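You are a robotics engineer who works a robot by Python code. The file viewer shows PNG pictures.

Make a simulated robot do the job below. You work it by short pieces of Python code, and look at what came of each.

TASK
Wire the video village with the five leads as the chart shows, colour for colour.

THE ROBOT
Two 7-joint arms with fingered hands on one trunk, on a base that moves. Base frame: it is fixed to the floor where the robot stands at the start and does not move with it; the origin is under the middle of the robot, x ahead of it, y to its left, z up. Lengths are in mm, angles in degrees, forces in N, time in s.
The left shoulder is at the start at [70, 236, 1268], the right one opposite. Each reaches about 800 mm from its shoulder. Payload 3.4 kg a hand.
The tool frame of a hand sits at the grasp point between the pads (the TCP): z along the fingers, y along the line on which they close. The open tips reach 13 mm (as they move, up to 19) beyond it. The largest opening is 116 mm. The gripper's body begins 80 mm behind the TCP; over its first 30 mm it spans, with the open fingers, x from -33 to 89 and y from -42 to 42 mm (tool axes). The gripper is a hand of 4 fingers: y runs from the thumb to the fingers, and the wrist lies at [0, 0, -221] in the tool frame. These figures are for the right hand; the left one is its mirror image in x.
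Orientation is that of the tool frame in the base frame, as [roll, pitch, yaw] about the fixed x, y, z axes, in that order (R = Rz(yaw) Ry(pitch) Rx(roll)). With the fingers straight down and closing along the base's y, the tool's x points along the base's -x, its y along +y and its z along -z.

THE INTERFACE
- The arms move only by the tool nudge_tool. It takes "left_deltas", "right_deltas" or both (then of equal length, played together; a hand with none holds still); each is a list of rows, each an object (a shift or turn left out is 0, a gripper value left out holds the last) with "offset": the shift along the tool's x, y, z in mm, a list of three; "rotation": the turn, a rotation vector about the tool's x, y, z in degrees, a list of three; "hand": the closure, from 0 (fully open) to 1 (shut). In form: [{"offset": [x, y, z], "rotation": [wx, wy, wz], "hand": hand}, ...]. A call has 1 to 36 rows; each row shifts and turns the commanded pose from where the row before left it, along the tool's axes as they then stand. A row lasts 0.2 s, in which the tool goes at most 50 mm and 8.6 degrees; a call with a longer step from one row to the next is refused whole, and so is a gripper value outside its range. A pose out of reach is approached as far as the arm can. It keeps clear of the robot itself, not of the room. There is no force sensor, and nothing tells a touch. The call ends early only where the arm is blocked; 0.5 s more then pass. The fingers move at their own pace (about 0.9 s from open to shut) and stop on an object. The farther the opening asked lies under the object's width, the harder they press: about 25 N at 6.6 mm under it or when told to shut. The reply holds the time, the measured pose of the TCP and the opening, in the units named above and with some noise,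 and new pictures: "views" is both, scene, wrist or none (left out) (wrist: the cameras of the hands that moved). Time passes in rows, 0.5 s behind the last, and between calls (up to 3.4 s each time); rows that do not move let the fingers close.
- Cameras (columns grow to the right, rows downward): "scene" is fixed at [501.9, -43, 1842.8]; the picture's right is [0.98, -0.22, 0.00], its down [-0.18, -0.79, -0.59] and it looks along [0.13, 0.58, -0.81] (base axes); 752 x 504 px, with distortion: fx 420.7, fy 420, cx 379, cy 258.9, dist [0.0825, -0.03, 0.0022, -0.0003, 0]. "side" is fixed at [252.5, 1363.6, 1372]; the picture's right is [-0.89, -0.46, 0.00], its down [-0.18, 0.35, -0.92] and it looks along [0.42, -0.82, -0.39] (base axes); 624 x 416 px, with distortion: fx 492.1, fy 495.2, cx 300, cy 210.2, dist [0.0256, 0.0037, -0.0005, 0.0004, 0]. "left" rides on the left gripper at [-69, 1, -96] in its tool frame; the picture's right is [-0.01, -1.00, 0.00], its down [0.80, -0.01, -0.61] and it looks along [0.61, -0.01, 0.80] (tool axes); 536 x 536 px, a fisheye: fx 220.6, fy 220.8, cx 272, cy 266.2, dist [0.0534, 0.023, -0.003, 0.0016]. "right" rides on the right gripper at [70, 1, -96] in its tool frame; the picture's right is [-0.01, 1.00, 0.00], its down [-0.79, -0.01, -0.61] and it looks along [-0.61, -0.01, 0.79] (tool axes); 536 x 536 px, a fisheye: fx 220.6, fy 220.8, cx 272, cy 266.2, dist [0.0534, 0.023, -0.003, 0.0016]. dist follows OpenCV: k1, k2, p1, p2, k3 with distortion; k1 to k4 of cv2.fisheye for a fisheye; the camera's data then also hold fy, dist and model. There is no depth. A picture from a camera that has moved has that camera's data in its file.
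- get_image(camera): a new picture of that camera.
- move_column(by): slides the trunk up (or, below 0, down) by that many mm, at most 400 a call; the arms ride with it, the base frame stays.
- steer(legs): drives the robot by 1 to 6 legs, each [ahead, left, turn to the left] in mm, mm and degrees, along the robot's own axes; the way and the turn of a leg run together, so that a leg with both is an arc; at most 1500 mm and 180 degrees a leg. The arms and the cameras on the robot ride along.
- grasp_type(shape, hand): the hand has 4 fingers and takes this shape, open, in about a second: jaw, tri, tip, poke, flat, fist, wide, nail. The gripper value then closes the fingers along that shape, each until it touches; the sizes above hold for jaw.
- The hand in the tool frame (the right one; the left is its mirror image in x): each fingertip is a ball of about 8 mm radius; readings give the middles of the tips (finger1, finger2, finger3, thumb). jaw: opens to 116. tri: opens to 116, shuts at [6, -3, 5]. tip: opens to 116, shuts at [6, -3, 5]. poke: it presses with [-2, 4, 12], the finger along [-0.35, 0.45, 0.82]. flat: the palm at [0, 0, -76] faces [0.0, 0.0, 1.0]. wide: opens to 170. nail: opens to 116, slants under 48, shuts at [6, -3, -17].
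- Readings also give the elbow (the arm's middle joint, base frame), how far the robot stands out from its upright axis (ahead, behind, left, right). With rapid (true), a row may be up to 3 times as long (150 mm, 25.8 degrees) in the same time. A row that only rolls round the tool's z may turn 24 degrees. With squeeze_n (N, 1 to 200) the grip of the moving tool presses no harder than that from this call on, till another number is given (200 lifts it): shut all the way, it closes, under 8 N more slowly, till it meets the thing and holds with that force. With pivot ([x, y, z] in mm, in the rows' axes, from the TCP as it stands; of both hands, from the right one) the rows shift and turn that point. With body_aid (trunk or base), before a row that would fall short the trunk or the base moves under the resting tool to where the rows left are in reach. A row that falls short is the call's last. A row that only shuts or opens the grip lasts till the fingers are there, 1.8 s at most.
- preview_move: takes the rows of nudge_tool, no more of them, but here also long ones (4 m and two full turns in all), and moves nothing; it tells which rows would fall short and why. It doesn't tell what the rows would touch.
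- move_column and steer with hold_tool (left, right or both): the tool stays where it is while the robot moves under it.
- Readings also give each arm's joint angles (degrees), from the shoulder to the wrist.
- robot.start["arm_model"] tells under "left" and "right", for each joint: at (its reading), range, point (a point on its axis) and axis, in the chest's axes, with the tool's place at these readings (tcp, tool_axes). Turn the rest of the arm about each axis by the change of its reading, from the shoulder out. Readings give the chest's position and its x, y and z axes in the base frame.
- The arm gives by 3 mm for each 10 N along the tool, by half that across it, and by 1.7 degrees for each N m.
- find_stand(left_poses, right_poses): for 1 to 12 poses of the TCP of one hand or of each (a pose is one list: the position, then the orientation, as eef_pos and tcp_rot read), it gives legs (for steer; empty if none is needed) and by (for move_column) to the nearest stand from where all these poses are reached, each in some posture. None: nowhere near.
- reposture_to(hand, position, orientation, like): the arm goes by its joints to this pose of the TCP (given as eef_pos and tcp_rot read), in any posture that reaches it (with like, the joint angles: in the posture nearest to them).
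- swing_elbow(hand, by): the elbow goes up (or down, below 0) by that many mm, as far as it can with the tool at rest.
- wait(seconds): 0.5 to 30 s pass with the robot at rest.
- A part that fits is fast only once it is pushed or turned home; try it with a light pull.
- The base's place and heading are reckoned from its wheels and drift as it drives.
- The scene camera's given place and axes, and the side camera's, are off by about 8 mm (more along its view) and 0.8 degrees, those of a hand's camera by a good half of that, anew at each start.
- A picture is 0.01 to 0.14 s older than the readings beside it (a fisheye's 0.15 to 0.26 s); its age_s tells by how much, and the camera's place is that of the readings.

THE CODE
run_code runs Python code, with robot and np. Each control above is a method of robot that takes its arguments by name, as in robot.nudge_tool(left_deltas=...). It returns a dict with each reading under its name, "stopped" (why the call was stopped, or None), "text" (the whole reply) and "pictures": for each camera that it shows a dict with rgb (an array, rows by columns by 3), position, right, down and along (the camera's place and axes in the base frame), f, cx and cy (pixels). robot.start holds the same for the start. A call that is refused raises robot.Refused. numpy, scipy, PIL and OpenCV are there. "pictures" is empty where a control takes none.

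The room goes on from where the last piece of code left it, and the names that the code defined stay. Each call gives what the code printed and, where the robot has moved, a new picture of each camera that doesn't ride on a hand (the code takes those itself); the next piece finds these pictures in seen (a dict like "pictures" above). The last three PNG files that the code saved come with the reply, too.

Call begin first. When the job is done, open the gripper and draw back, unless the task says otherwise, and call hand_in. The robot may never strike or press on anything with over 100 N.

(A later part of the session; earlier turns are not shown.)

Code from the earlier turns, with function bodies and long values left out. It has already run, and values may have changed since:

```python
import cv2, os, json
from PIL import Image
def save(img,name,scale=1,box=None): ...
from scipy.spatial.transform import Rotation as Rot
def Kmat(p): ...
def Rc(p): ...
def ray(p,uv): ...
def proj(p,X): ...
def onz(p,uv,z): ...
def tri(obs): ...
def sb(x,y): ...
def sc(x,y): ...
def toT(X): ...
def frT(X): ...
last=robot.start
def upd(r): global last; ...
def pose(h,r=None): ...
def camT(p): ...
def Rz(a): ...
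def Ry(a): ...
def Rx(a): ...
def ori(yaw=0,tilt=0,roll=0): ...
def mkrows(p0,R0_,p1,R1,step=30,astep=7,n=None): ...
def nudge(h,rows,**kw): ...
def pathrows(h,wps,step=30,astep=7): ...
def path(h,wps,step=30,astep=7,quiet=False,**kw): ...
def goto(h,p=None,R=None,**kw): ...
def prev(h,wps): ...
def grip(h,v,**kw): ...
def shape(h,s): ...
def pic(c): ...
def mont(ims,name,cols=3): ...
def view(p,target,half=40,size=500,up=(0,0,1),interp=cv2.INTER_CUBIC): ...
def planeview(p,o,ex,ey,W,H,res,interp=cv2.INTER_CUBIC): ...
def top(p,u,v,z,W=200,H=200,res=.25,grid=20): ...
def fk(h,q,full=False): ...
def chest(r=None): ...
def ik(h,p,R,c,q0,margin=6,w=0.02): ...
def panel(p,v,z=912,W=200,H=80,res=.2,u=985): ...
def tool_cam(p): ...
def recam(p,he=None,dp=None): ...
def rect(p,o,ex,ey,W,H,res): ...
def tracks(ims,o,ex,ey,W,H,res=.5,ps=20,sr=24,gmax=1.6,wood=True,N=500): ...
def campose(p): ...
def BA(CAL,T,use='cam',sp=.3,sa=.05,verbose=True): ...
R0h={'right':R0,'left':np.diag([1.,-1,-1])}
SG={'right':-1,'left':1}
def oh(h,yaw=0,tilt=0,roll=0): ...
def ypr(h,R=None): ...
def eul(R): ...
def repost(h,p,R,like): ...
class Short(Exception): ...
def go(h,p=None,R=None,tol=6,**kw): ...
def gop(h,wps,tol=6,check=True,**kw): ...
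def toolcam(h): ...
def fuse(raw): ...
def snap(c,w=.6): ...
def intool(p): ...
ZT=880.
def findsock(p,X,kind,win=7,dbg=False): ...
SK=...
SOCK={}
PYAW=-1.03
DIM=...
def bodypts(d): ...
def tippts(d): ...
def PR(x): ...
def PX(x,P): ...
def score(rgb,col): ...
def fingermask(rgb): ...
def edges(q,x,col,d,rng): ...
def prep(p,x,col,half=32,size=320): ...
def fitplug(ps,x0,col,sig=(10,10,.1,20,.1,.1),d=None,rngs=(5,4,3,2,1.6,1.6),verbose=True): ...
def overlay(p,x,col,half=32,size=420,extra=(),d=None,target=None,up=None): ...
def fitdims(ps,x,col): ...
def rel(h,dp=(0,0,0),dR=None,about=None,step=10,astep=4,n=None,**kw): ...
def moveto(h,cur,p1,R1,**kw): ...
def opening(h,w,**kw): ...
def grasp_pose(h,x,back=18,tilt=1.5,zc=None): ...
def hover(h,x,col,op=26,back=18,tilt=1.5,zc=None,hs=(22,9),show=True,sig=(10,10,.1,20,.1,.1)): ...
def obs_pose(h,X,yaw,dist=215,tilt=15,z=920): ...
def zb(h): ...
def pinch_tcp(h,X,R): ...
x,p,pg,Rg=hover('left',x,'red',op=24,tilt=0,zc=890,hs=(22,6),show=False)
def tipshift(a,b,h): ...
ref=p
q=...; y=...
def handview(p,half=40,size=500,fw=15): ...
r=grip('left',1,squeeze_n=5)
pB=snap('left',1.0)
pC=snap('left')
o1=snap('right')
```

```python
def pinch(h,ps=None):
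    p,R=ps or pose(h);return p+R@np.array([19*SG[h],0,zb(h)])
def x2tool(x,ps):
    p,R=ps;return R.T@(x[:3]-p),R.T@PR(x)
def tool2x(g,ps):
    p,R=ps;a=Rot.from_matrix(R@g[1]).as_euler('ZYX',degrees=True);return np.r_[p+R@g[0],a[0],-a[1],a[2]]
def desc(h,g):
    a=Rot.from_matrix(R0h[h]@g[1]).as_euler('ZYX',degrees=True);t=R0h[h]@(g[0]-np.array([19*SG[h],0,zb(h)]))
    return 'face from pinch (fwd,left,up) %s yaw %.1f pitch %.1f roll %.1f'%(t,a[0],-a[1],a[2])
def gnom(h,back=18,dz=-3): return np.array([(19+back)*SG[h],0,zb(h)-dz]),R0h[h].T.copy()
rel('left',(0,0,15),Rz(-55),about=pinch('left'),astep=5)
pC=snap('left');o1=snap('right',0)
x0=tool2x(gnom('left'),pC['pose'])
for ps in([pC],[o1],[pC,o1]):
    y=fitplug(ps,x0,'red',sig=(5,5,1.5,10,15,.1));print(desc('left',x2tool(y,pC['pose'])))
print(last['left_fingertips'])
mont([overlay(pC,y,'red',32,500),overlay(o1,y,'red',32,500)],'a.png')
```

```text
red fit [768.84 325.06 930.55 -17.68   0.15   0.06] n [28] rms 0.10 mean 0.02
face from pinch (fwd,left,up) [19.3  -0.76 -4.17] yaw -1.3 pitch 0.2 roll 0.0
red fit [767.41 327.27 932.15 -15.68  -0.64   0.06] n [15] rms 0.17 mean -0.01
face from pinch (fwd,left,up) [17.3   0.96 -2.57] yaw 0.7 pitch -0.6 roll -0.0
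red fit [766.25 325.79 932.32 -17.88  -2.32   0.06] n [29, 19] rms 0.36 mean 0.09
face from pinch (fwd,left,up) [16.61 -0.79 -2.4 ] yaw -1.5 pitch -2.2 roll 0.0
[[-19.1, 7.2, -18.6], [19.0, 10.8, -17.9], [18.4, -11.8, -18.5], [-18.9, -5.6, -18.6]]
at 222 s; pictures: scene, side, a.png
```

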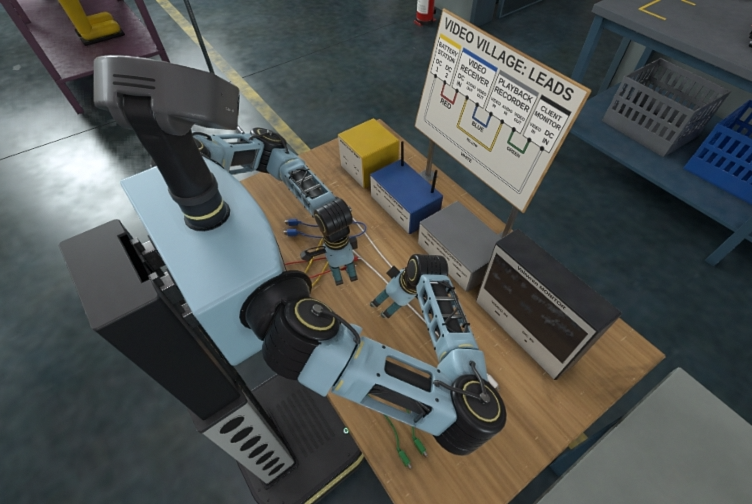

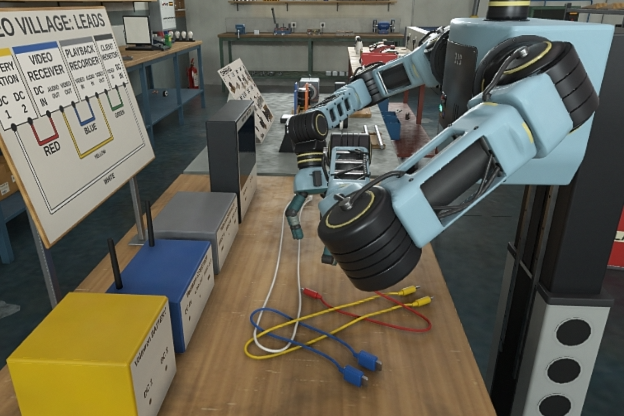

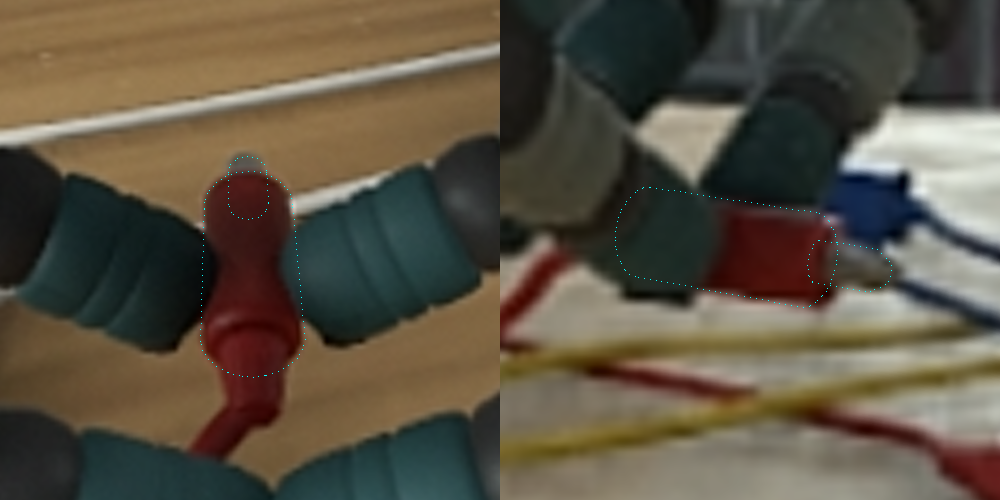

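```python
def fit_inhand(p,col,g,sig=(4,3,.3,10,3,.1),verbose=True):
    h=p['name'];q=intool(p);M=R0h[h]
    for k in('position','right','down','along'): q[k]=M@q[k]
    y=fitplug([q],tool2x(g,(np.zeros(3),M)),col,sig=sig,verbose=False,rngs=(3,2,1.6,1.6))
    g2=x2tool(y,(np.zeros(3),M))
    if verbose: print('  in hand:',desc(h,g2),'n',len(edges(prep(q,y,col),y,col,DIM[col],1.6)))
    return g2
NP=Rz(PYAW)[:,0]
def hand_for(h,g,sock,D,pitch=0,off=(0,0),col='red'):
    """hand pose that puts the plug's face D mm before the socket, with its tip on the socket's axis"""
    t=DIM[col]['tip'];xt=np.r_[0,0,0,PYAW,pitch,0];Rp=PR(xt)
    k=min(t,max(D,0))
    F=SOCK[sock]-NP*(D-k)-Rp[:,0]*k+[0,off[0],off[1]]
    if DIM[col]['box']: R=Rp@g[1].T
    else:
        a=R0h[h]@g[1][:,0];R=Rp@Ry(np.degrees(np.arcsin(a[2])))@Rz(-np.degrees(np.arctan2(a[1],a[0])))@R0h[h]
    return F-R@g[0],R
def shifted(p,d):
    q=dict(p);q['position']=p['position']+d
    if 'pose' in p: q['pose']=(p['pose'][0]+d,p['pose'][1])
    return q
def anchor(p,sock,verbose=True):
    """shift the picture's pose across the ray so that the socket is seen where it is known to be"""
    X=SOCK[sock];uv=findsock(p,X,SK[sock][1],win=5)
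    if uv is None: print('  socket not seen');return None
    d=ray(p,uv);e=X-p['position'];s=e-d*(e@d)
    if verbose: print('  anchor shift',s)
    return shifted(p,s)
def report(p,g,sock,col):
    x=tool2x(g,p['pose']);tip=PX(x,(DIM[col]['tip'],0,0));e=Rz(PYAW).T@(tip-SOCK[sock])
    print('  tip rel. socket (in,left,up)',e,'plug yaw %.1f pitch %.1f roll %.1f'%(x[3]-PYAW,x[4],x[5]));return x,e
g=fit_inhand(pC,'red',gnom('left',18,-3.3))
rel('right',(0,-40,50),step=25)
pt,Rt=hand_for('left',g,'dc2',35,1)
gop('left',[(pose('left')[0]+[0,0,35],None),([800,480,955],oh('left',0)),([870,610,945],None),(pt,Rt)],step=20,astep=5)
p=snap('left');g=fit_inhand(p,'red',g);pa=anchor(p,'dc2');x,e=report(pa,g,'dc2','red')
mont([overlay(pa,x,'red',45,600,extra=[SOCK['dc2']],target=PX(x,(5,0,0)))],'a.png')
```

```text
in hand: face from pinch (fwd,left,up) [18.25 -0.74 -3.47] yaw -1.4 pitch -0.9 roll 0.0 n 28
left at [911.54 625.81 906.7 ] err [1.46 0.32 2.41] ang 0.3 open 0.8 J [ 56.  64. -72.  97.  72. -77. -56.] elb [ 641.  765. 1196.]
  in hand: face from pinch (fwd,left,up) [17.86 -0.41 -4.14] yaw -0.5 pitch -2.4 roll 0.0 n 32
  anchor shift [-0.26 -0.05 -0.44]
  tip rel. socket (in,left,up) [-24.21  -0.69   1.48] plug yaw 0.6 pitch -0.4 roll 0.2
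at 229 s; pictures: scene, side, a.png
```

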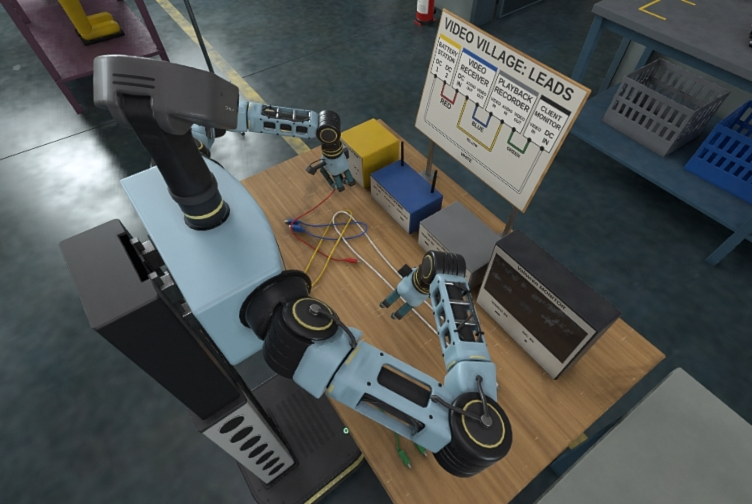

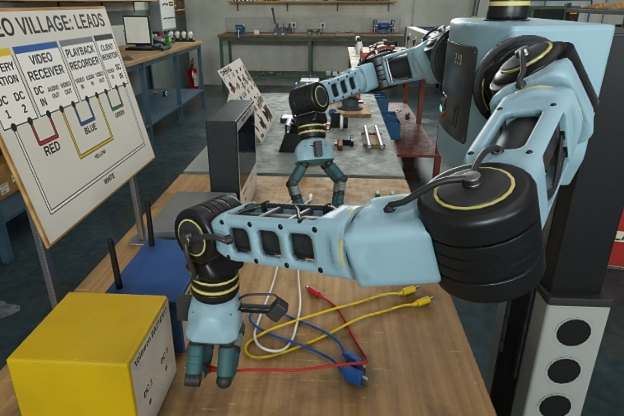

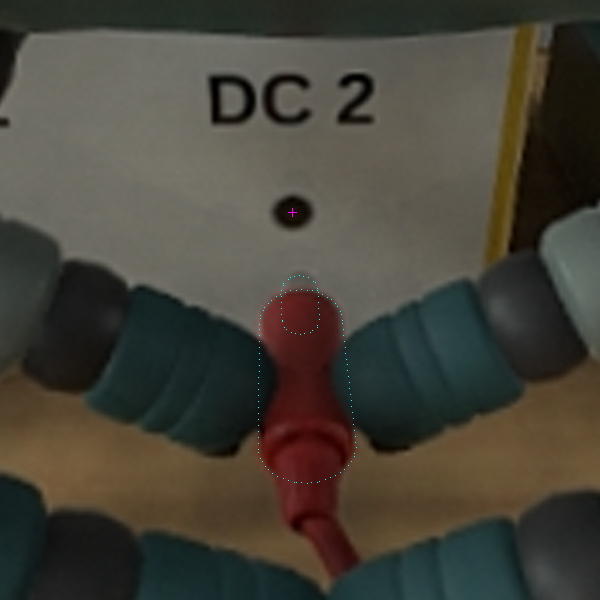

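```python
def col_move(by,hold='both'):
    r=upd(robot.move_column(by=by,hold_tool=hold) if hold else robot.move_column(by=by));print('chest',chest()[0],pose('left')[0],pose('right')[0])
def side_pose(h,sock,dist=215,yawoff=15,tilt=58,z=985,du=38):
    s=1 if h=='right' else -1
    R=oh(h,s*(90-yawoff),tilt)@Rz(-90*s);t,_=toolcam(h)
    c=SOCK[sock]-NP*du+np.array([0,-s*dist,0]);c[2]=z
    return c-R@t,R
col_move(-80)
opening('right',25)
po,Ro=side_pose('right','dc2');print(po,Ro)
pm,Rm=side_pose('right','dc2',dist=300,du=90,z=1030)
prev('right',[(pm,Rm),(po,Ro)])
```

```text
chest [ 443.73  295.6  1191.7 ] [912.91 623.92 908.5 ] [786.31 159.22 977.2 ]
[897.81 508.   937.41] [[ 0.97 -0.14  0.22]
 [-0.26 -0.51  0.82]
 [-0.   -0.85 -0.53]]
every row is in reach
right fingertips at the last pose, as now bent (base frame): [[647.0, 815.0, 919.0], [610.0, 810.0, 919.0], [607.0, 830.0, 951.0], [644.0, 835.0, 952.0]]
at 232 s; pictures: scene, side
```

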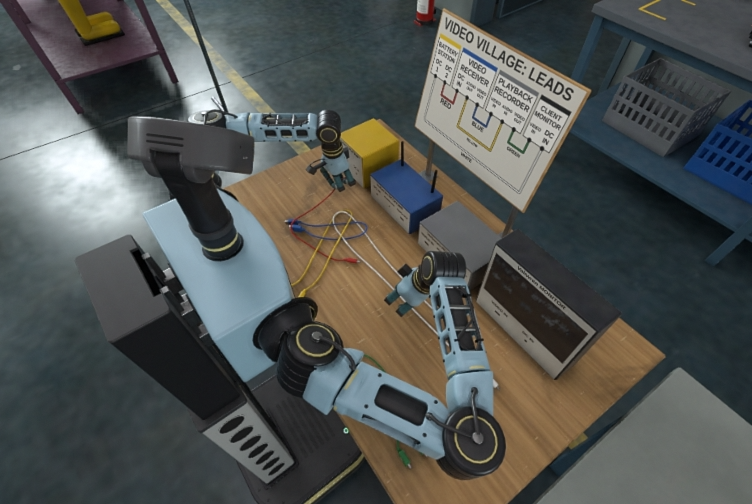

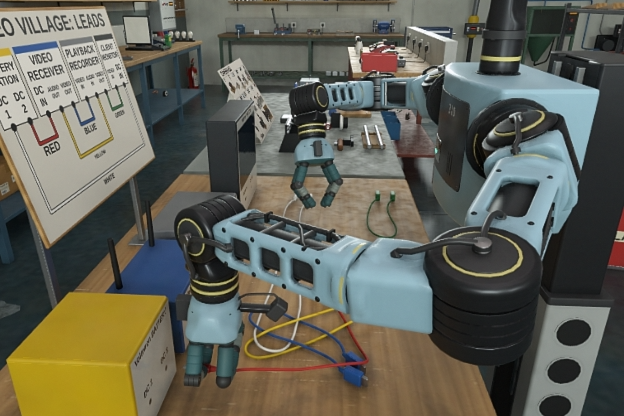

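```python
gop('right',[(pm,Rm),(po,Ro)],step=25)
def sideview(o,sock,x=None,col=None,half=30,size=500):
    tg=SOCK[sock]-NP*16
    if x is None: return view(o,tg,half,size)['rgb']
    return overlay(o,x,col,half,size,extra=[SOCK[sock]],target=tg)
def servo(h,col,sock,g,D,pitch=1,move=True,pa_prev=None):
    p=snap(h);g=fit_inhand(p,col,g);pa=anchor(p,sock) or p;x,e=report(pa,g,sock,col)
    if move: moveto(h,pa['pose'],*hand_for(h,g,sock,D,pitch,col=col),step=4)
    return g,pa,x,e
g,pa,x,e=servo('left','red','dc2',g,21)
g,pa,x,e=servo('left','red','dc2',g,21,move=False)
o=snap('right',0)
mont([overlay(pa,x,'red',30,500,extra=[SOCK['dc2']],target=PX(x,(5,0,0))),sideview(o,'dc2',x,'red')],'a.png')
```

```text
right at [899.47 504.23 938.5 ] err [ 1.67 -3.77  1.09] ang 0.1 open 25.1 J [  80.   10. -103.   90.   61.  -19. -159.] elb [ 780.   36. 1134.]
  in hand: face from pinch (fwd,left,up) [17.79 -0.3  -4.29] yaw -0.2 pitch -2.6 roll 0.0 n 29
  anchor shift [-0.18  0.9  -0.36]
  tip rel. socket (in,left,up) [-23.31   0.34   1.18] plug yaw 1.0 pitch -0.5 roll 0.1
  in hand: face from pinch (fwd,left,up) [17.91 -0.3  -4.47] yaw -0.3 pitch -3.0 roll 0.0 n 30
  anchor shift [-0.05  0.13 -0.09]
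  tip rel. socket (in,left,up) [-11.71  -1.49   1.25] plug yaw -0.2 pitch 0.4 roll -0.2
at 240 s; pictures: scene, side, a.png
```

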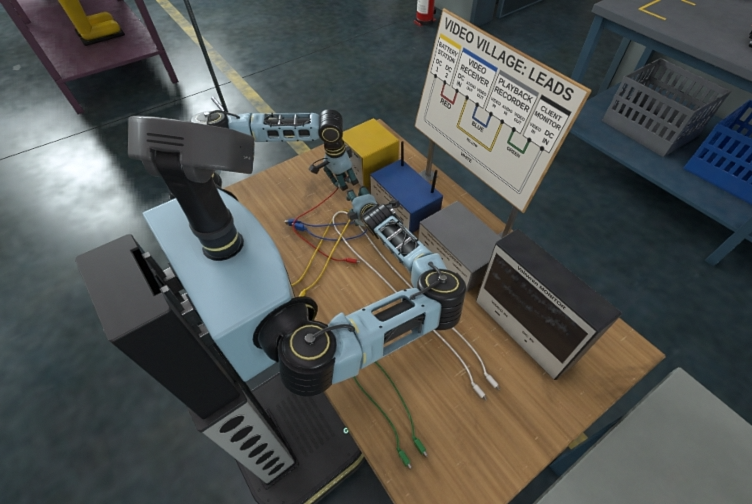

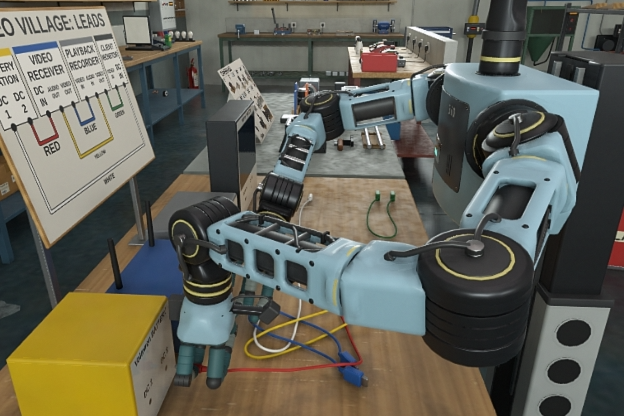

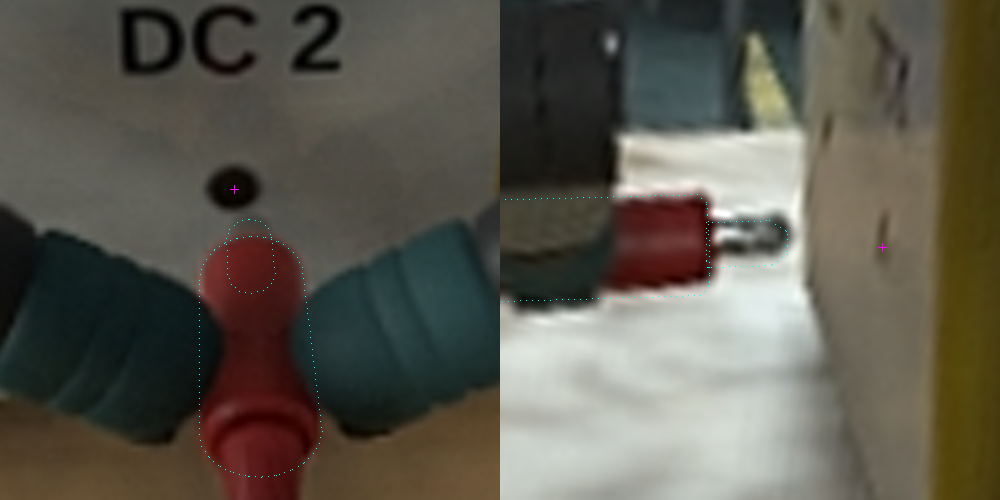

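```python
LAB={}
EY=-Rz(PYAW)[:,1]
def labpatch(p,sock,W=30,H=16):
    im=planeview(p,SOCK[sock]+[0,0,21],EY,(0,0,-1),W,H,.2,cv2.INTER_LINEAR)
    g=np.log(im.astype(np.float32).mean(2)+5);return cv2.GaussianBlur(g,(0,0),1.5)-cv2.GaussianBlur(g,(0,0),12)
def anchor_label(p,sock,verbose=True):
    if sock not in LAB: return None
    c=cv2.matchTemplate(labpatch(p,sock,40,26),LAB[sock],cv2.TM_CCOEFF_NORMED);_,mx,_,(i,j)=cv2.minMaxLoc(c)
    if mx<.6: print('  label not matched %.2f'%mx);return None
    X=SOCK[sock]+[0,0,21];Y=X+EY*(i-25)*.2+np.array([0,0,-1])*(j-25)*.2
    d=Y-p['position'];d/=np.linalg.norm(d);e=X-p['position'];s=e-d*(e@d)
    if verbose: print('  label shift',s,'%.2f'%mx)
    return shifted(p,s)
def look(h,col,sock,g,D_est=99):
    p=snap(h);g=fit_inhand(p,col,g);x=tool2x(g,p['pose']);gap=-(PX(x,(DIM[col]['tip'],0,0))-SOCK[sock])@NP
    pa=anchor(p,sock,False) if gap>9.5 else None
    if pa is not None: LAB[sock]=labpatch(pa,sock)
    else: pa=anchor_label(p,sock,False) or p
    x,e=report(pa,g,sock,col);return g,pa,x,e
def slide(h,d,step=2): return rel(h,Rz(PYAW)@np.array(d,float),step=step)
def align(h,col,sock,g,gap,tol=.45,n=5,gain=.8):
    for i in range(n+1):
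        g,pa,x,e=look(h,col,sock,g);er=e-[-gap,0,0]
        if (np.abs(er[1:]).max()<tol and abs(er[0])<1.2) or i==n: break
        slide(h,-er*[1,gain,gain],step=3)
    return g,pa,x,e
def both(h,pa,x,col,sock,ob=None):
    ims=[overlay(pa,x,col,30,500,extra=[SOCK[sock]],target=PX(x,(0,0,0)))]
    if ob: ims.append(sideview(snap(ob,0),sock,x,col))
    mont(ims,'a.png')
g,pa,x,e=align('left','red','dc2',g,11)
g,pa,x,e=align('left','red','dc2',g,3)
both('left',pa,x,'red','dc2','right')
```

```text
in hand: face from pinch (fwd,left,up) [18.23 -0.28 -4.65] yaw -0.2 pitch -2.5 roll 0.0 n 30
  tip rel. socket (in,left,up) [-11.45  -1.44   1.17] plug yaw -0.0 pitch 1.0 roll -0.2
  in hand: face from pinch (fwd,left,up) [18.41 -0.26 -4.83] yaw -0.1 pitch -2.7 roll 0.0 n 31
  tip rel. socket (in,left,up) [-9.41 -0.18 -0.49] plug yaw 0.0 pitch 0.7 roll -0.1
  in hand: face from pinch (fwd,left,up) [18.58 -0.32 -4.93] yaw -0.3 pitch -2.4 roll 0.0 n 30
  tip rel. socket (in,left,up) [-11.5    0.31  -0.44] plug yaw -0.1 pitch 1.1 roll -0.1
  in hand: face from pinch (fwd,left,up) [18.86 -0.29 -5.09] yaw -0.0 pitch -1.7 roll 0.0 n 29
  tip rel. socket (in,left,up) [-11.15   0.3   -0.49] plug yaw 0.1 pitch 1.8 roll -0.1
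  in hand: face from pinch (fwd,left,up) [18.9  -0.26 -5.24] yaw -0.3 pitch -2.4 roll 0.0 n 30
  tip rel. socket (in,left,up) [-5.16 -0.1  -0.25] plug yaw -0.1 pitch 1.1 roll -0.2
  in hand: face from pinch (fwd,left,up) [18.73 -0.31 -5.37] yaw -0.6 pitch -1.9 roll 0.0 n 29
  tip rel. socket (in,left,up) [-2.43 -0.74 -0.63] plug yaw -0.4 pitch 1.6 roll -0.1
  in hand: face from pinch (fwd,left,up) [18.8  -0.28 -5.46] yaw -0.3 pitch -2.3 roll 0.0 n 30
  tip rel. socket (in,left,up) [-3.56  0.21 -0.54] plug yaw -0.1 pitch 1.2 roll -0.0
  in hand: face from pinch (fwd,left,up) [18.76 -0.29 -5.47] yaw -0.2 pitch -2.2 roll 0.0 n 29
  tip rel. socket (in,left,up) [-2.56  0.28  0.19] plug yaw -0.0 pitch 1.2 roll -0.2
at 249 s; pictures: scene, side, a.png
```

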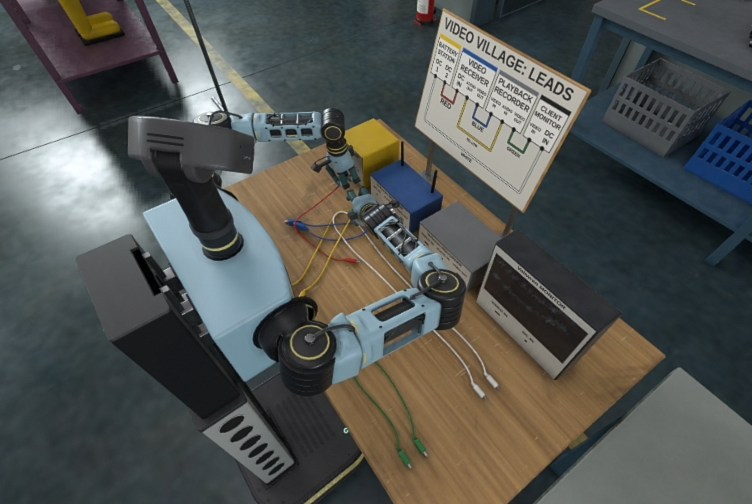

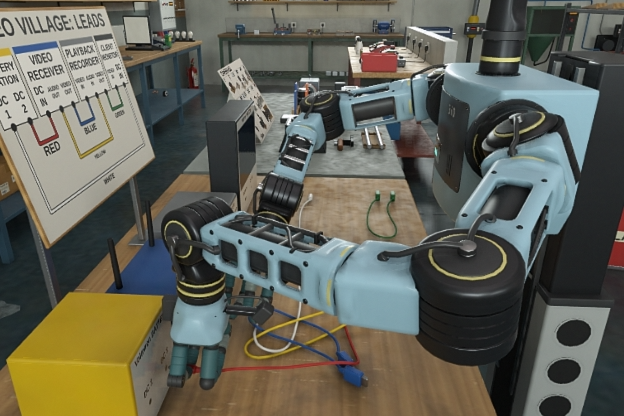

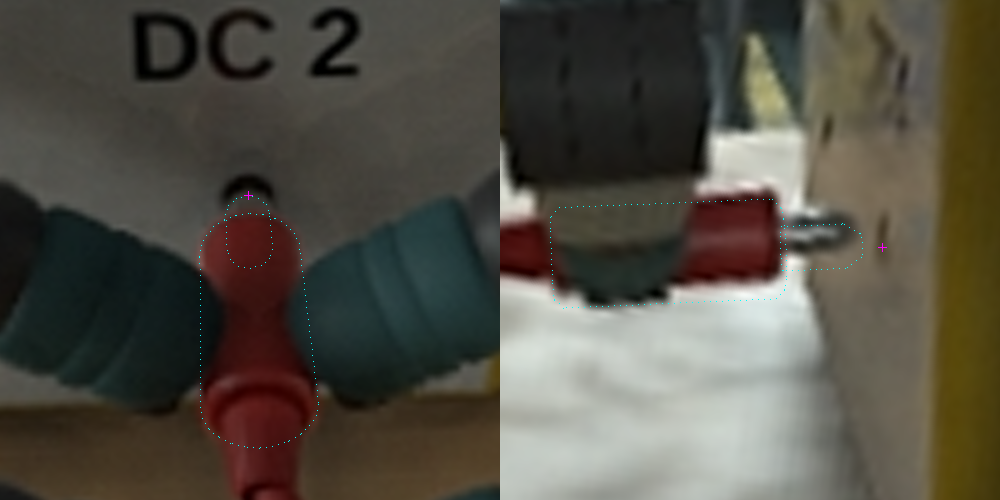

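```python
G0={'left':gnom('left',17.5,-3.3)}
def fit_inhand(p,col,g=None,sig=None,verbose=True):
    h=p['name'];q=intool(p);M=R0h[h]
    for k in('position','right','down','along'): q[k]=M@q[k]
    x0=tool2x(G0[h],(np.zeros(3),M));xs=x0.copy() if g is None else tool2x(g,(np.zeros(3),M));xs[2]=x0[2];xs[4]=x0[4]
    y=fitplug([q],xs,col,sig=sig or (4,3,.12,10,3,.1),verbose=False,rngs=(3,2,1.6,1.6))
    g2=x2tool(y,(np.zeros(3),M))
    if verbose: print('  in hand:',desc(h,g2),'n',len(edges(prep(q,y,col),y,col,DIM[col],1.6)))
    return g2
g=G0['left']
g,pa,x,e=align('left','red','dc2',g,3)
both('left',pa,x,'red','dc2','right');a0=np.array(Image.open('a.png'))
slide('left',(7,0,0))
g,pa,x,e=look('left','red','dc2',g);print(last['left_fingertips'])
both('left',pa,x,'red','dc2','right');mont([a0,np.array(Image.open('a.png'))],'a.png',1)
```

```text
in hand: face from pinch (fwd,left,up) [15.63 -0.21 -3.35] yaw -0.4 pitch -5.6 roll -0.0 n 31
  tip rel. socket (in,left,up) [-5.87  0.34  1.56] plug yaw -0.2 pitch -2.2 roll -0.2
  in hand: face from pinch (fwd,left,up) [15.76 -0.09 -3.33] yaw 0.1 pitch -4.7 roll -0.0 n 28
  tip rel. socket (in,left,up) [-2.64  0.32  0.72] plug yaw 0.2 pitch -1.2 roll -0.2
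  in hand: face from pinch (fwd,left,up) [15.65 -0.06 -3.35] yaw -0.1 pitch -5.1 roll -0.0 n 27
  tip rel. socket (in,left,up) [-3.04 -0.37  0.74] plug yaw 0.0 pitch -1.6 roll -0.2
  in hand: face from pinch (fwd,left,up) [15.65 -0.11 -3.33] yaw -0.3 pitch -6.0 roll -0.0 n 31
  tip rel. socket (in,left,up) [-2.49 -0.39 -0.46] plug yaw -0.2 pitch -2.5 roll -0.1
  in hand: face from pinch (fwd,left,up) [15.56 -0.02 -3.32] yaw 0.3 pitch -5.3 roll -0.0 n 27
  tip rel. socket (in,left,up) [-3.73 -0.2  -0.22] plug yaw 0.5 pitch -1.7 roll -0.2
  in hand: face from pinch (fwd,left,up) [15.56 -0.02 -3.3 ] yaw 0.3 pitch -0.0 roll -0.0 n 0
  tip rel. socket (in,left,up) [ 3.39 -0.23  0.39] plug yaw 0.4 pitch 3.5 roll -0.2
[[-19.4, 7.3, -18.7], [19.1, 7.1, -18.8], [19.1, -7.3, -19.6], [-18.9, -4.9, -16.8]]
at 256 s; pictures: scene, side, a.png
```

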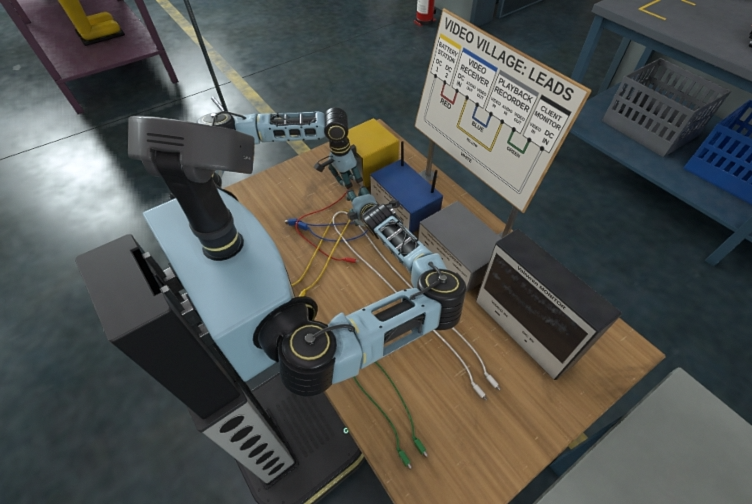

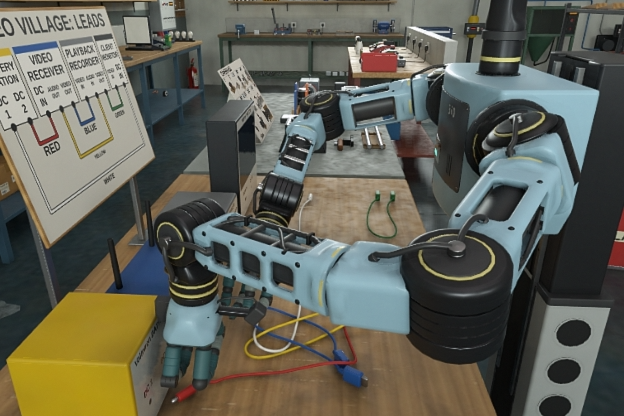

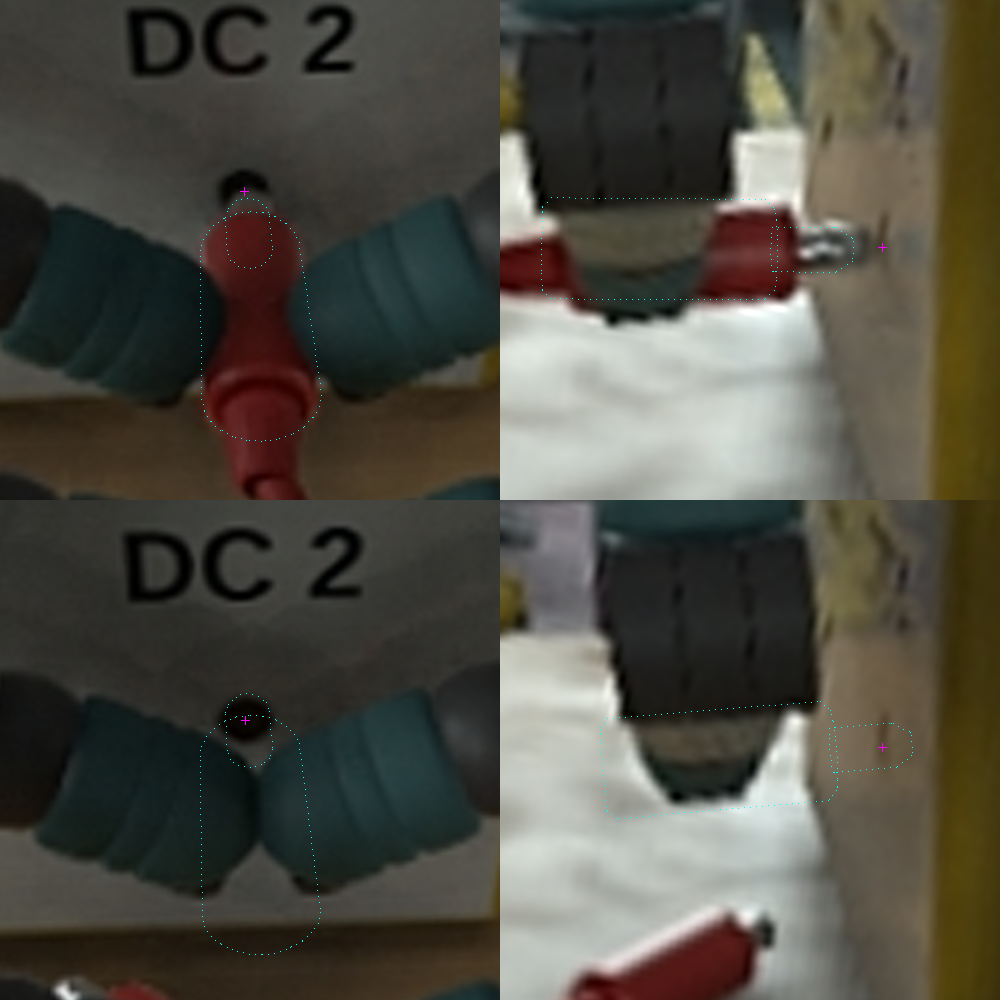

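```python
rel('left',(-25,0,25),step=10)
go('right',pm,Rm,quiet=True)
opening('left',40)
go('left',[890,630,960],oh('left',0),quiet=True)
p=snap('left')
go('left',[800,560,1020],oh('left',0),quiet=True)
p2=snap('left')
mont([top(p,900,620,886,150,150,.25),top(p2,760,500,884,360,360,.6,40)],'a.png')
```

```text
right at [844.01 423.56 979.4 ] err [-1.81 -0.38 -3.01] ang 0.3 open 25.1 J [  83.   30. -100.  117.   50.  -26. -147.] elb [ 758.  -53. 1151.]
at 263 s; pictures: scene, side, a.png
```

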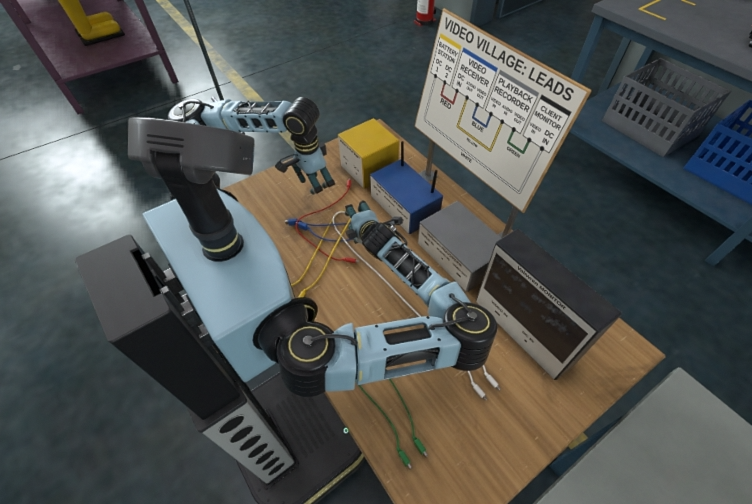

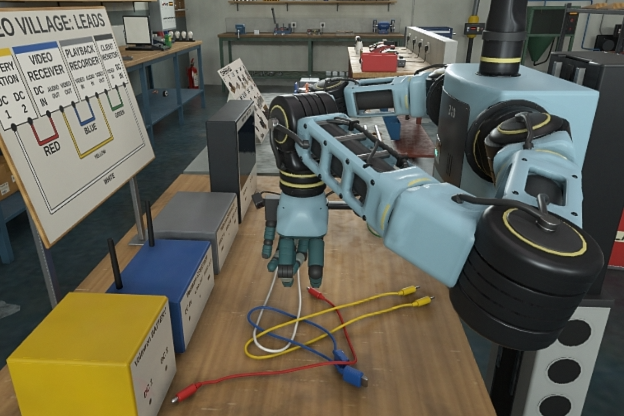

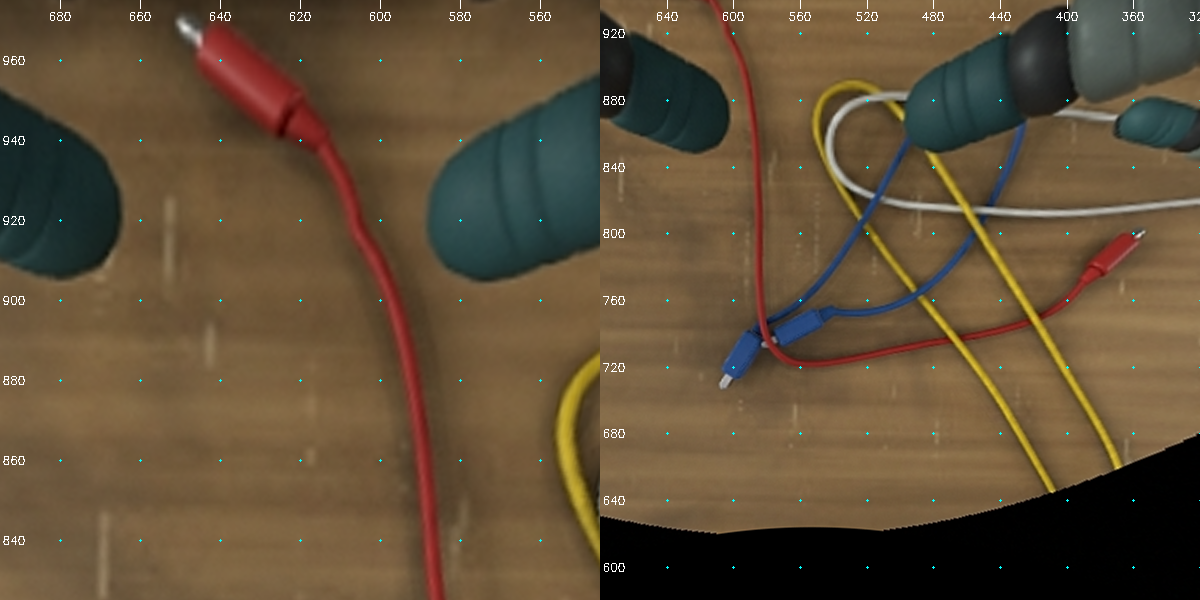

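```python
def settle_to(h,pt,Rt,tol=.7,n=3,step=5):
    for i in range(n):
        p=snap(h,.5)
        if np.abs(pt-p['pose'][0]).max()<tol: break
        moveto(h,p['pose'],pt,Rt,step=step)
    return p
go('right',[790,200,1000],oh('right',20,10),quiet=True)
shape('left','jaw');opening('left',20)
R=oh('left',12);pt=pinch_tcp('left',[905,598,889.5],R)
go('left',pt+[0,0,20],R,quiet=True);settle_to('left',pt+[0,0,4],R,n=2);p=snap('left',0);moveto('left',p['pose'],pt,R,step=3)
grip('left',1,squeeze_n=8);pA=snap('left')
rel('left',(0,0,15),step=5);pB=snap('left');print(last['left_fingertips'])
mont([handview(pA),handview(pB)],'a.png')
```

```text
right at [ 791.84  200.04 1003.9 ] err [1.84 0.04 3.9 ] ang 0.2 open 25.1 J [  75.   42.  -69.  134.   80. -102.  -22.] elb [ 725. -104. 1144.]
[[-19.5, 7.4, 5.7], [18.6, 5.7, 5.7], [18.7, -4.8, 5.7], [-18.9, -5.1, 5.4]]
at 280 s; pictures: scene, side, a.png
```

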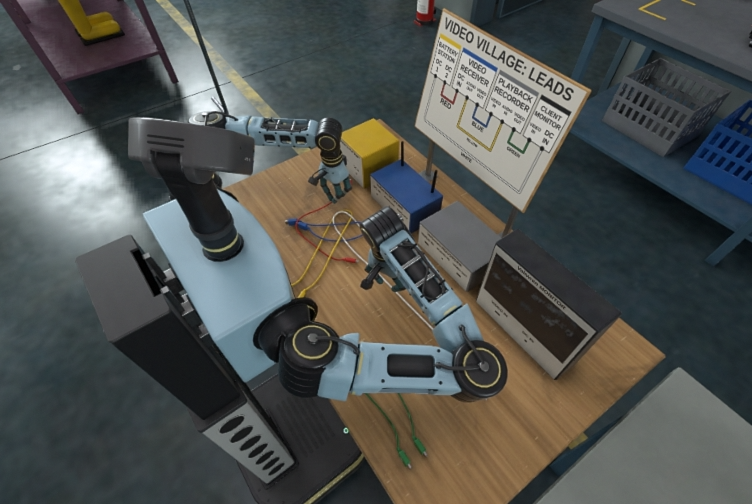

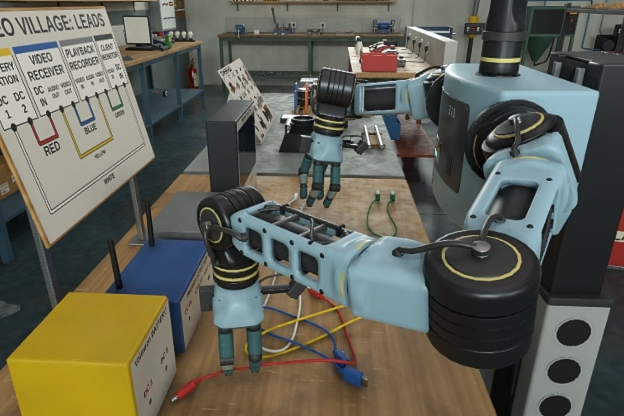

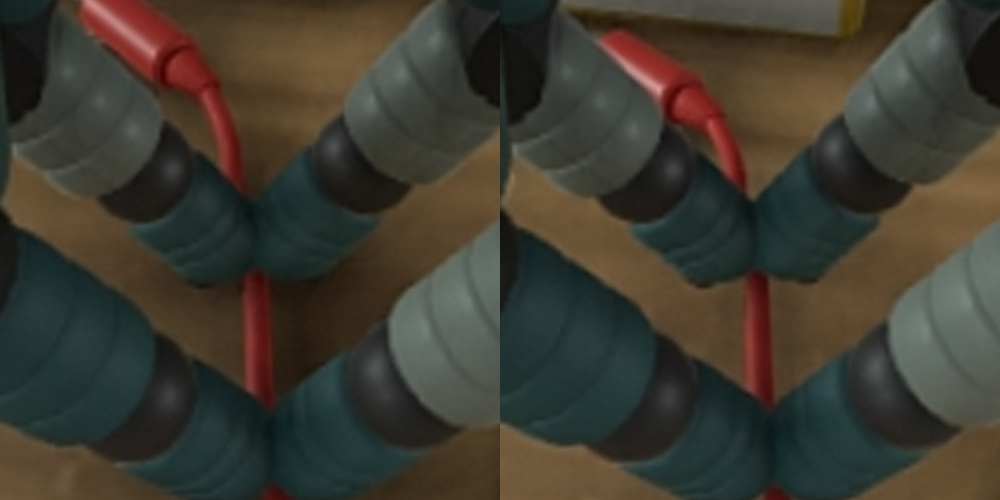

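```python
rel('left',(-70,22,10),step=12)
rel('left',(-8,0,-22),step=6)
opening('left',24);rel('left',(10,0,60),step=15)
shape('left','nail');opening('left',40)
go('left',[900,630,970],oh('left',0),quiet=True);p=snap('left')
go('left',[820,540,1020],oh('left',0),quiet=True);p2=snap('left')
mont([top(p,870,630,886,150,150,.25),top(p2,780,520,884,360,360,.6,40)],'a.png')
```

```text
left at [899.24 624.77 969.1 ] err [-0.76 -5.23 -0.9 ] ang 0.2 open 40.2 J [ 70.  69. -65. 106.  84. -97. -55.] elb [ 632.  775. 1156.]
left at [ 822.71  543.44 1021.6 ] err [2.71 3.44 1.6 ] ang 0.4 open 40.2 J [  73.   68.  -61.  126.   93. -105.  -32.] elb [ 637.  774. 1168.]
at 292 s; pictures: scene, side, a.png
```

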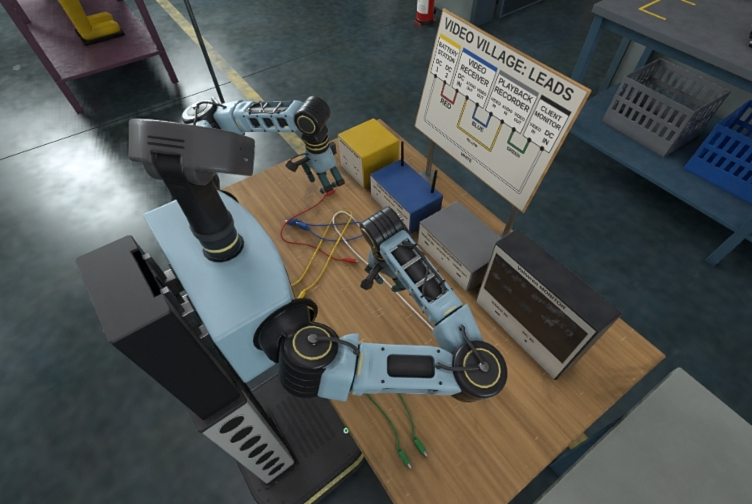

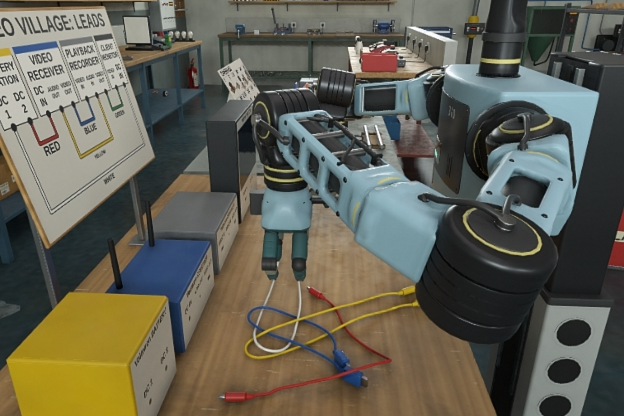

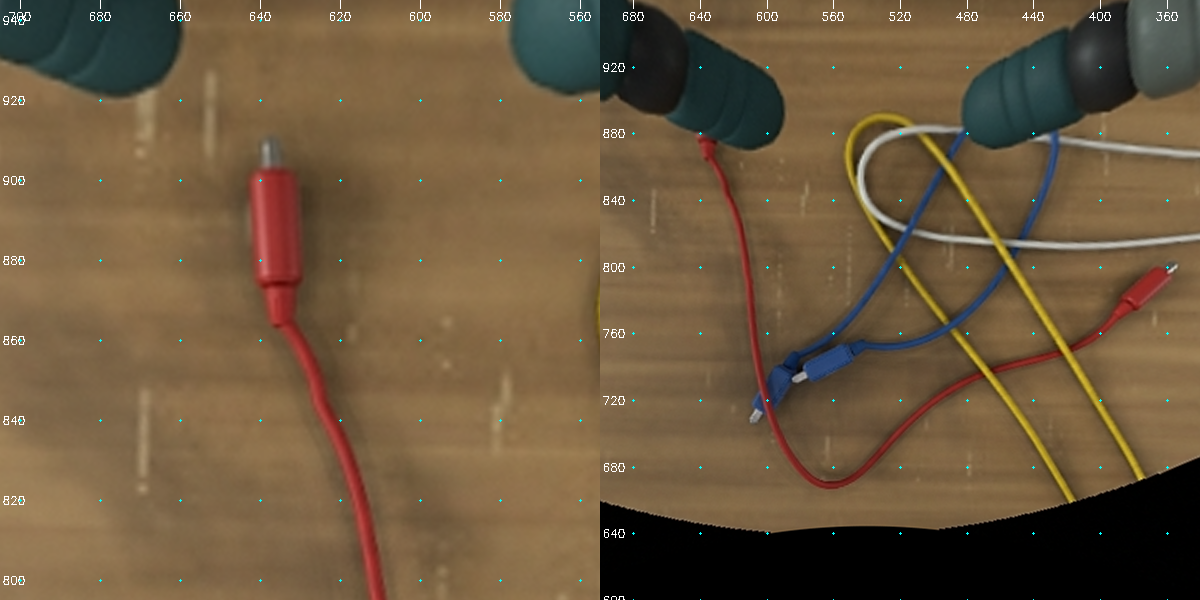

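```python
ZC=888.8
def pick(h,x,col,op=22,back=17,sq=5,close=0,lift=30,sig=(10,10,.1,20,.1,.1),zc=None,show=True):
    x,p,pg,Rg=hover(h,x,col,op=op,back=back,tilt=0,zc=zc or ZC,hs=(22,6),show=False,sig=sig)
    moveto(h,p['pose'],pg,Rg,step=3);pA=snap(h,.5)
    x=fitplug([pA],x,col,sig=sig,rngs=(3,2,1.6));pg,Rg=grasp_pose(h,x,back,0,zc or ZC);print('  residual',pg-pA['pose'][0])
    opening(h,close,squeeze_n=sq);upd(robot.wait(seconds=.8))
    rel(h,(0,0,lift),step=8);pB=snap(h,.5)
    G0[h]=x2tool(x,pA['pose']);G0[h]=(G0[h][0]*[1,0,1],G0[h][1]);print('  as picked:',desc(h,G0[h]))
    g=fit_inhand(pB,col);print('  tips',last[h+'_fingertips'])
    if show: mont([handview(pA),overlay(pB,tool2x(g,pB['pose']),col,32,500)],'a.png')
    return g
def cordline(p,X,yaw,col,L=30,W=24):
    """centre line of a cord near X that runs along yaw; returns point, yaw, width"""
    ex=Rz(yaw)[:,0];ey=Rz(yaw)[:,1];o=np.array([X[0],X[1],ZT+2.2])
    im=planeview(p,o,ex,ey,L,W,.25);s=np.clip((score(im,col)-.3)/.4,0,1)*(~fingermask(im))
    w=s.sum(0);ok=(w>8)&(w<32);c=(s*np.arange(s.shape[0])[:,None]).sum(0)/np.maximum(w,1e-6)*.25-W/2;t=np.arange(len(w))*.25-L/2
    a,b=np.polyfit(t[ok],c[ok],1);print('  cord',(o+ey*b),'yaw %.1f'%(yaw+np.degrees(np.arctan(a))),'w %.1f ok %d sd %.2f'%(np.median(w[ok])*.25,ok.sum(),np.std(c[ok]-a*t[ok]-b)))
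    return o+ey*b,yaw+np.degrees(np.arctan(a))
x=fitplug([p],[901,637,886,4,0,0],'red')
C,cy=cordline(p2,(870,350),90,'white')
g=pick('left',x,'red',close=4)
```

```text
red fit [901.13 636.75 885.96   3.2    0.    -0.  ] n [69] rms 0.18 mean 0.15
  cord [869.11 350.   882.2 ] yaw 85.6 w 5.7 ok 120 sd 0.13
left at [862.09 636.34 891.3 ] err [-3.09  1.6  -1.9 ] ang 0.2 open 22.0 J [ 58.  76. -68. 112.  80. -84. -51.] elb [ 602.  789. 1149.]
red fit [900.03 636.54 885.97   3.7   -0.01  -0.  ] n [62] rms 0.14 mean -0.04
  to grasp [  1.79  -0.29 -20.04] ypr [ 3.13  0.1  -0.01]
red fit [901.03 636.77 885.94   3.38  -0.01  -0.  ] n [63] rms 0.28 mean 0.13
  to grasp [-1.31  0.72 -5.57] ypr [ 3.71 -0.    0.04]
red fit [902.01 636.68 885.93   4.42   0.    -0.  ] n [50] rms 0.27 mean 0.06
  residual [ 1.79  0.98 -1.58]
  as picked: face from pinch (fwd,left,up) [18.87  0.   -4.51] yaw 0.8 pitch -0.1 roll 0.0
  in hand: face from pinch (fwd,left,up) [16.66 -0.16 -4.54] yaw 0.3 pitch -5.0 roll 0.0 n 29
  tips [[-19.1, 9.9, -16.7], [18.6, 10.8, -16.9], [18.9, -11.4, -17.7], [-19.0, -10.0, -17.3]]
at 303 s; pictures: scene, side, a.png
```

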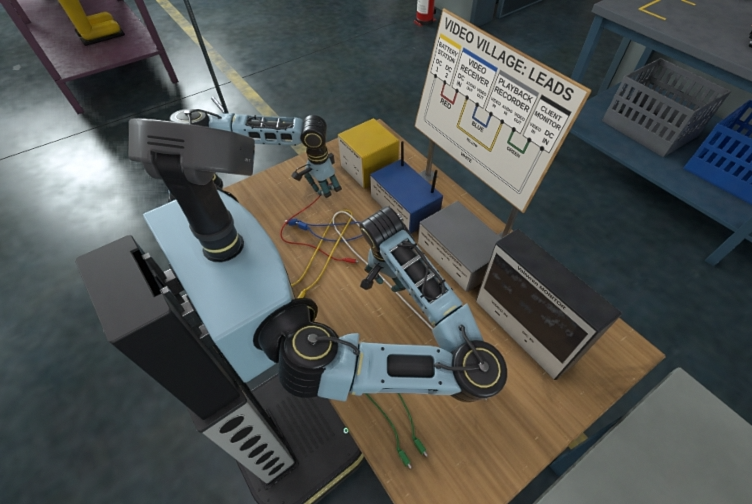

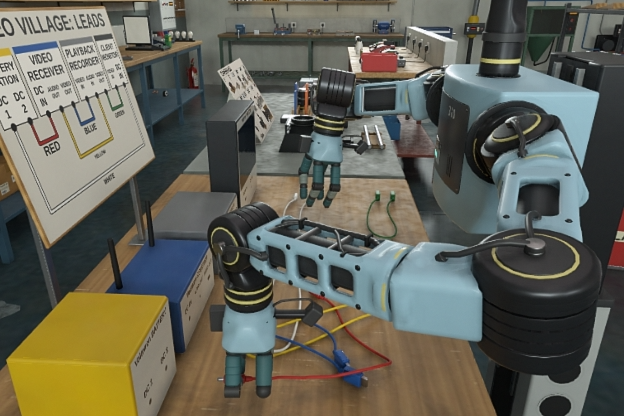

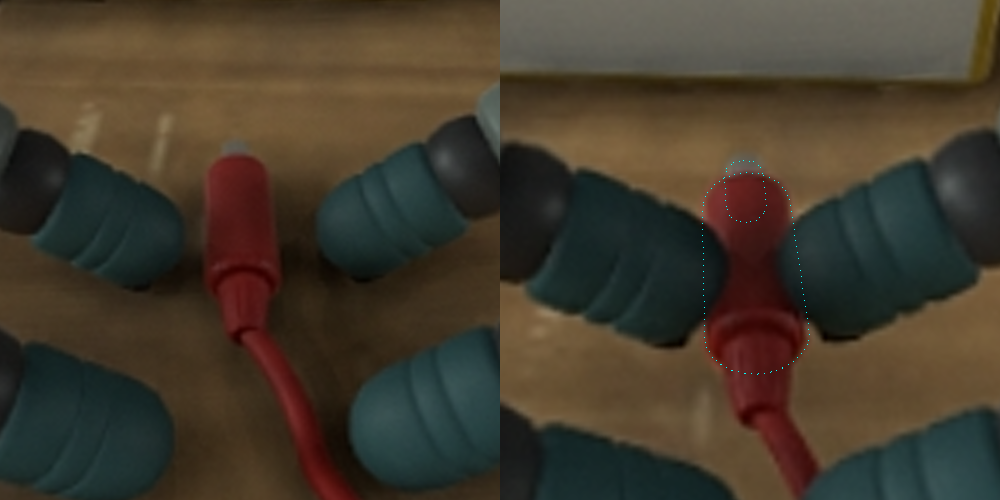

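```python
def prop(h,g,col,C,cy,ccol,yaw,via=None,at=24.5,back=17,op=None,hi=75):
    d=DIM[col];yaw=cy-90 if abs((cy-90-yaw+180)%360-180)<90 else cy+90
    yaw=(yaw+180)%360-180
    def target(C,dz):
        R=oh(h,yaw);F=np.array([C[0],C[1],0])+Rz(yaw)[:,0]*at;t=F-R@g[0];t[2]=ZT+9.3+4.4+dz-(-zb(h));return t,R
    t,R=target(C,0);p0=pose(h)[0]
    up=np.r_[p0[:2],t[2]+hi]
    gop(h,[(up,None)]+(via or [])+[(t+[0,0,hi],R),(t+[0,0,14],R)],step=30,astep=7,quiet=True)
    p=snap(h,.5);cs=[]
    g=fit_inhand(p,col,g)
    for s in(-1,1):
        try: cs.append(cordline(p,C+Rz(cy)[:,0]*s*16,cy,ccol,L=16,W=14)[0])
        except Exception as ex: print('  cord side hidden')
    if cs:
        n=Rz(yaw)[:,0];C=C+n*np.mean([(c-C)@n for c in cs])
    t,R=target(C,0);moveto(h,p['pose'],t,R,step=5)
    p1=snap(h,.5);print('  placed residual',t-p1['pose'][0])
    opening(h,op or d['w']+3.5)
    t2=t.copy();t2[2]-=4.9;moveto(h,p1['pose'],t2,R,step=3);p2=snap(h,.5)
    return p,p1,p2,C,yaw
rel('right',(0,-70,0),step=40)
pp0,pp1,pp2,C,yw=prop('left',g,'red',C,cy,'white',0)
mont([handview(q,30) for q in(pp0,pp1,pp2)],'a.png');print(pinch('left',pp2['pose']),C)
```

```text
in hand: face from pinch (fwd,left,up) [14.11 -9.12 -4.52] yaw -31.4 pitch -0.3 roll 0.0 n 5
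  cord [868.44 334.   882.2 ] yaw 98.5 w 3.8 ok 47 sd 0.14
  cord [871.59 365.86 882.2 ] yaw 70.7 w 3.2 ok 18 sd 0.06
  placed residual [0.78 0.44 0.51]
[881.44 359.26 888.66] [870.02 349.93 882.2 ]
at 313 s; pictures: scene, side, a.png
```

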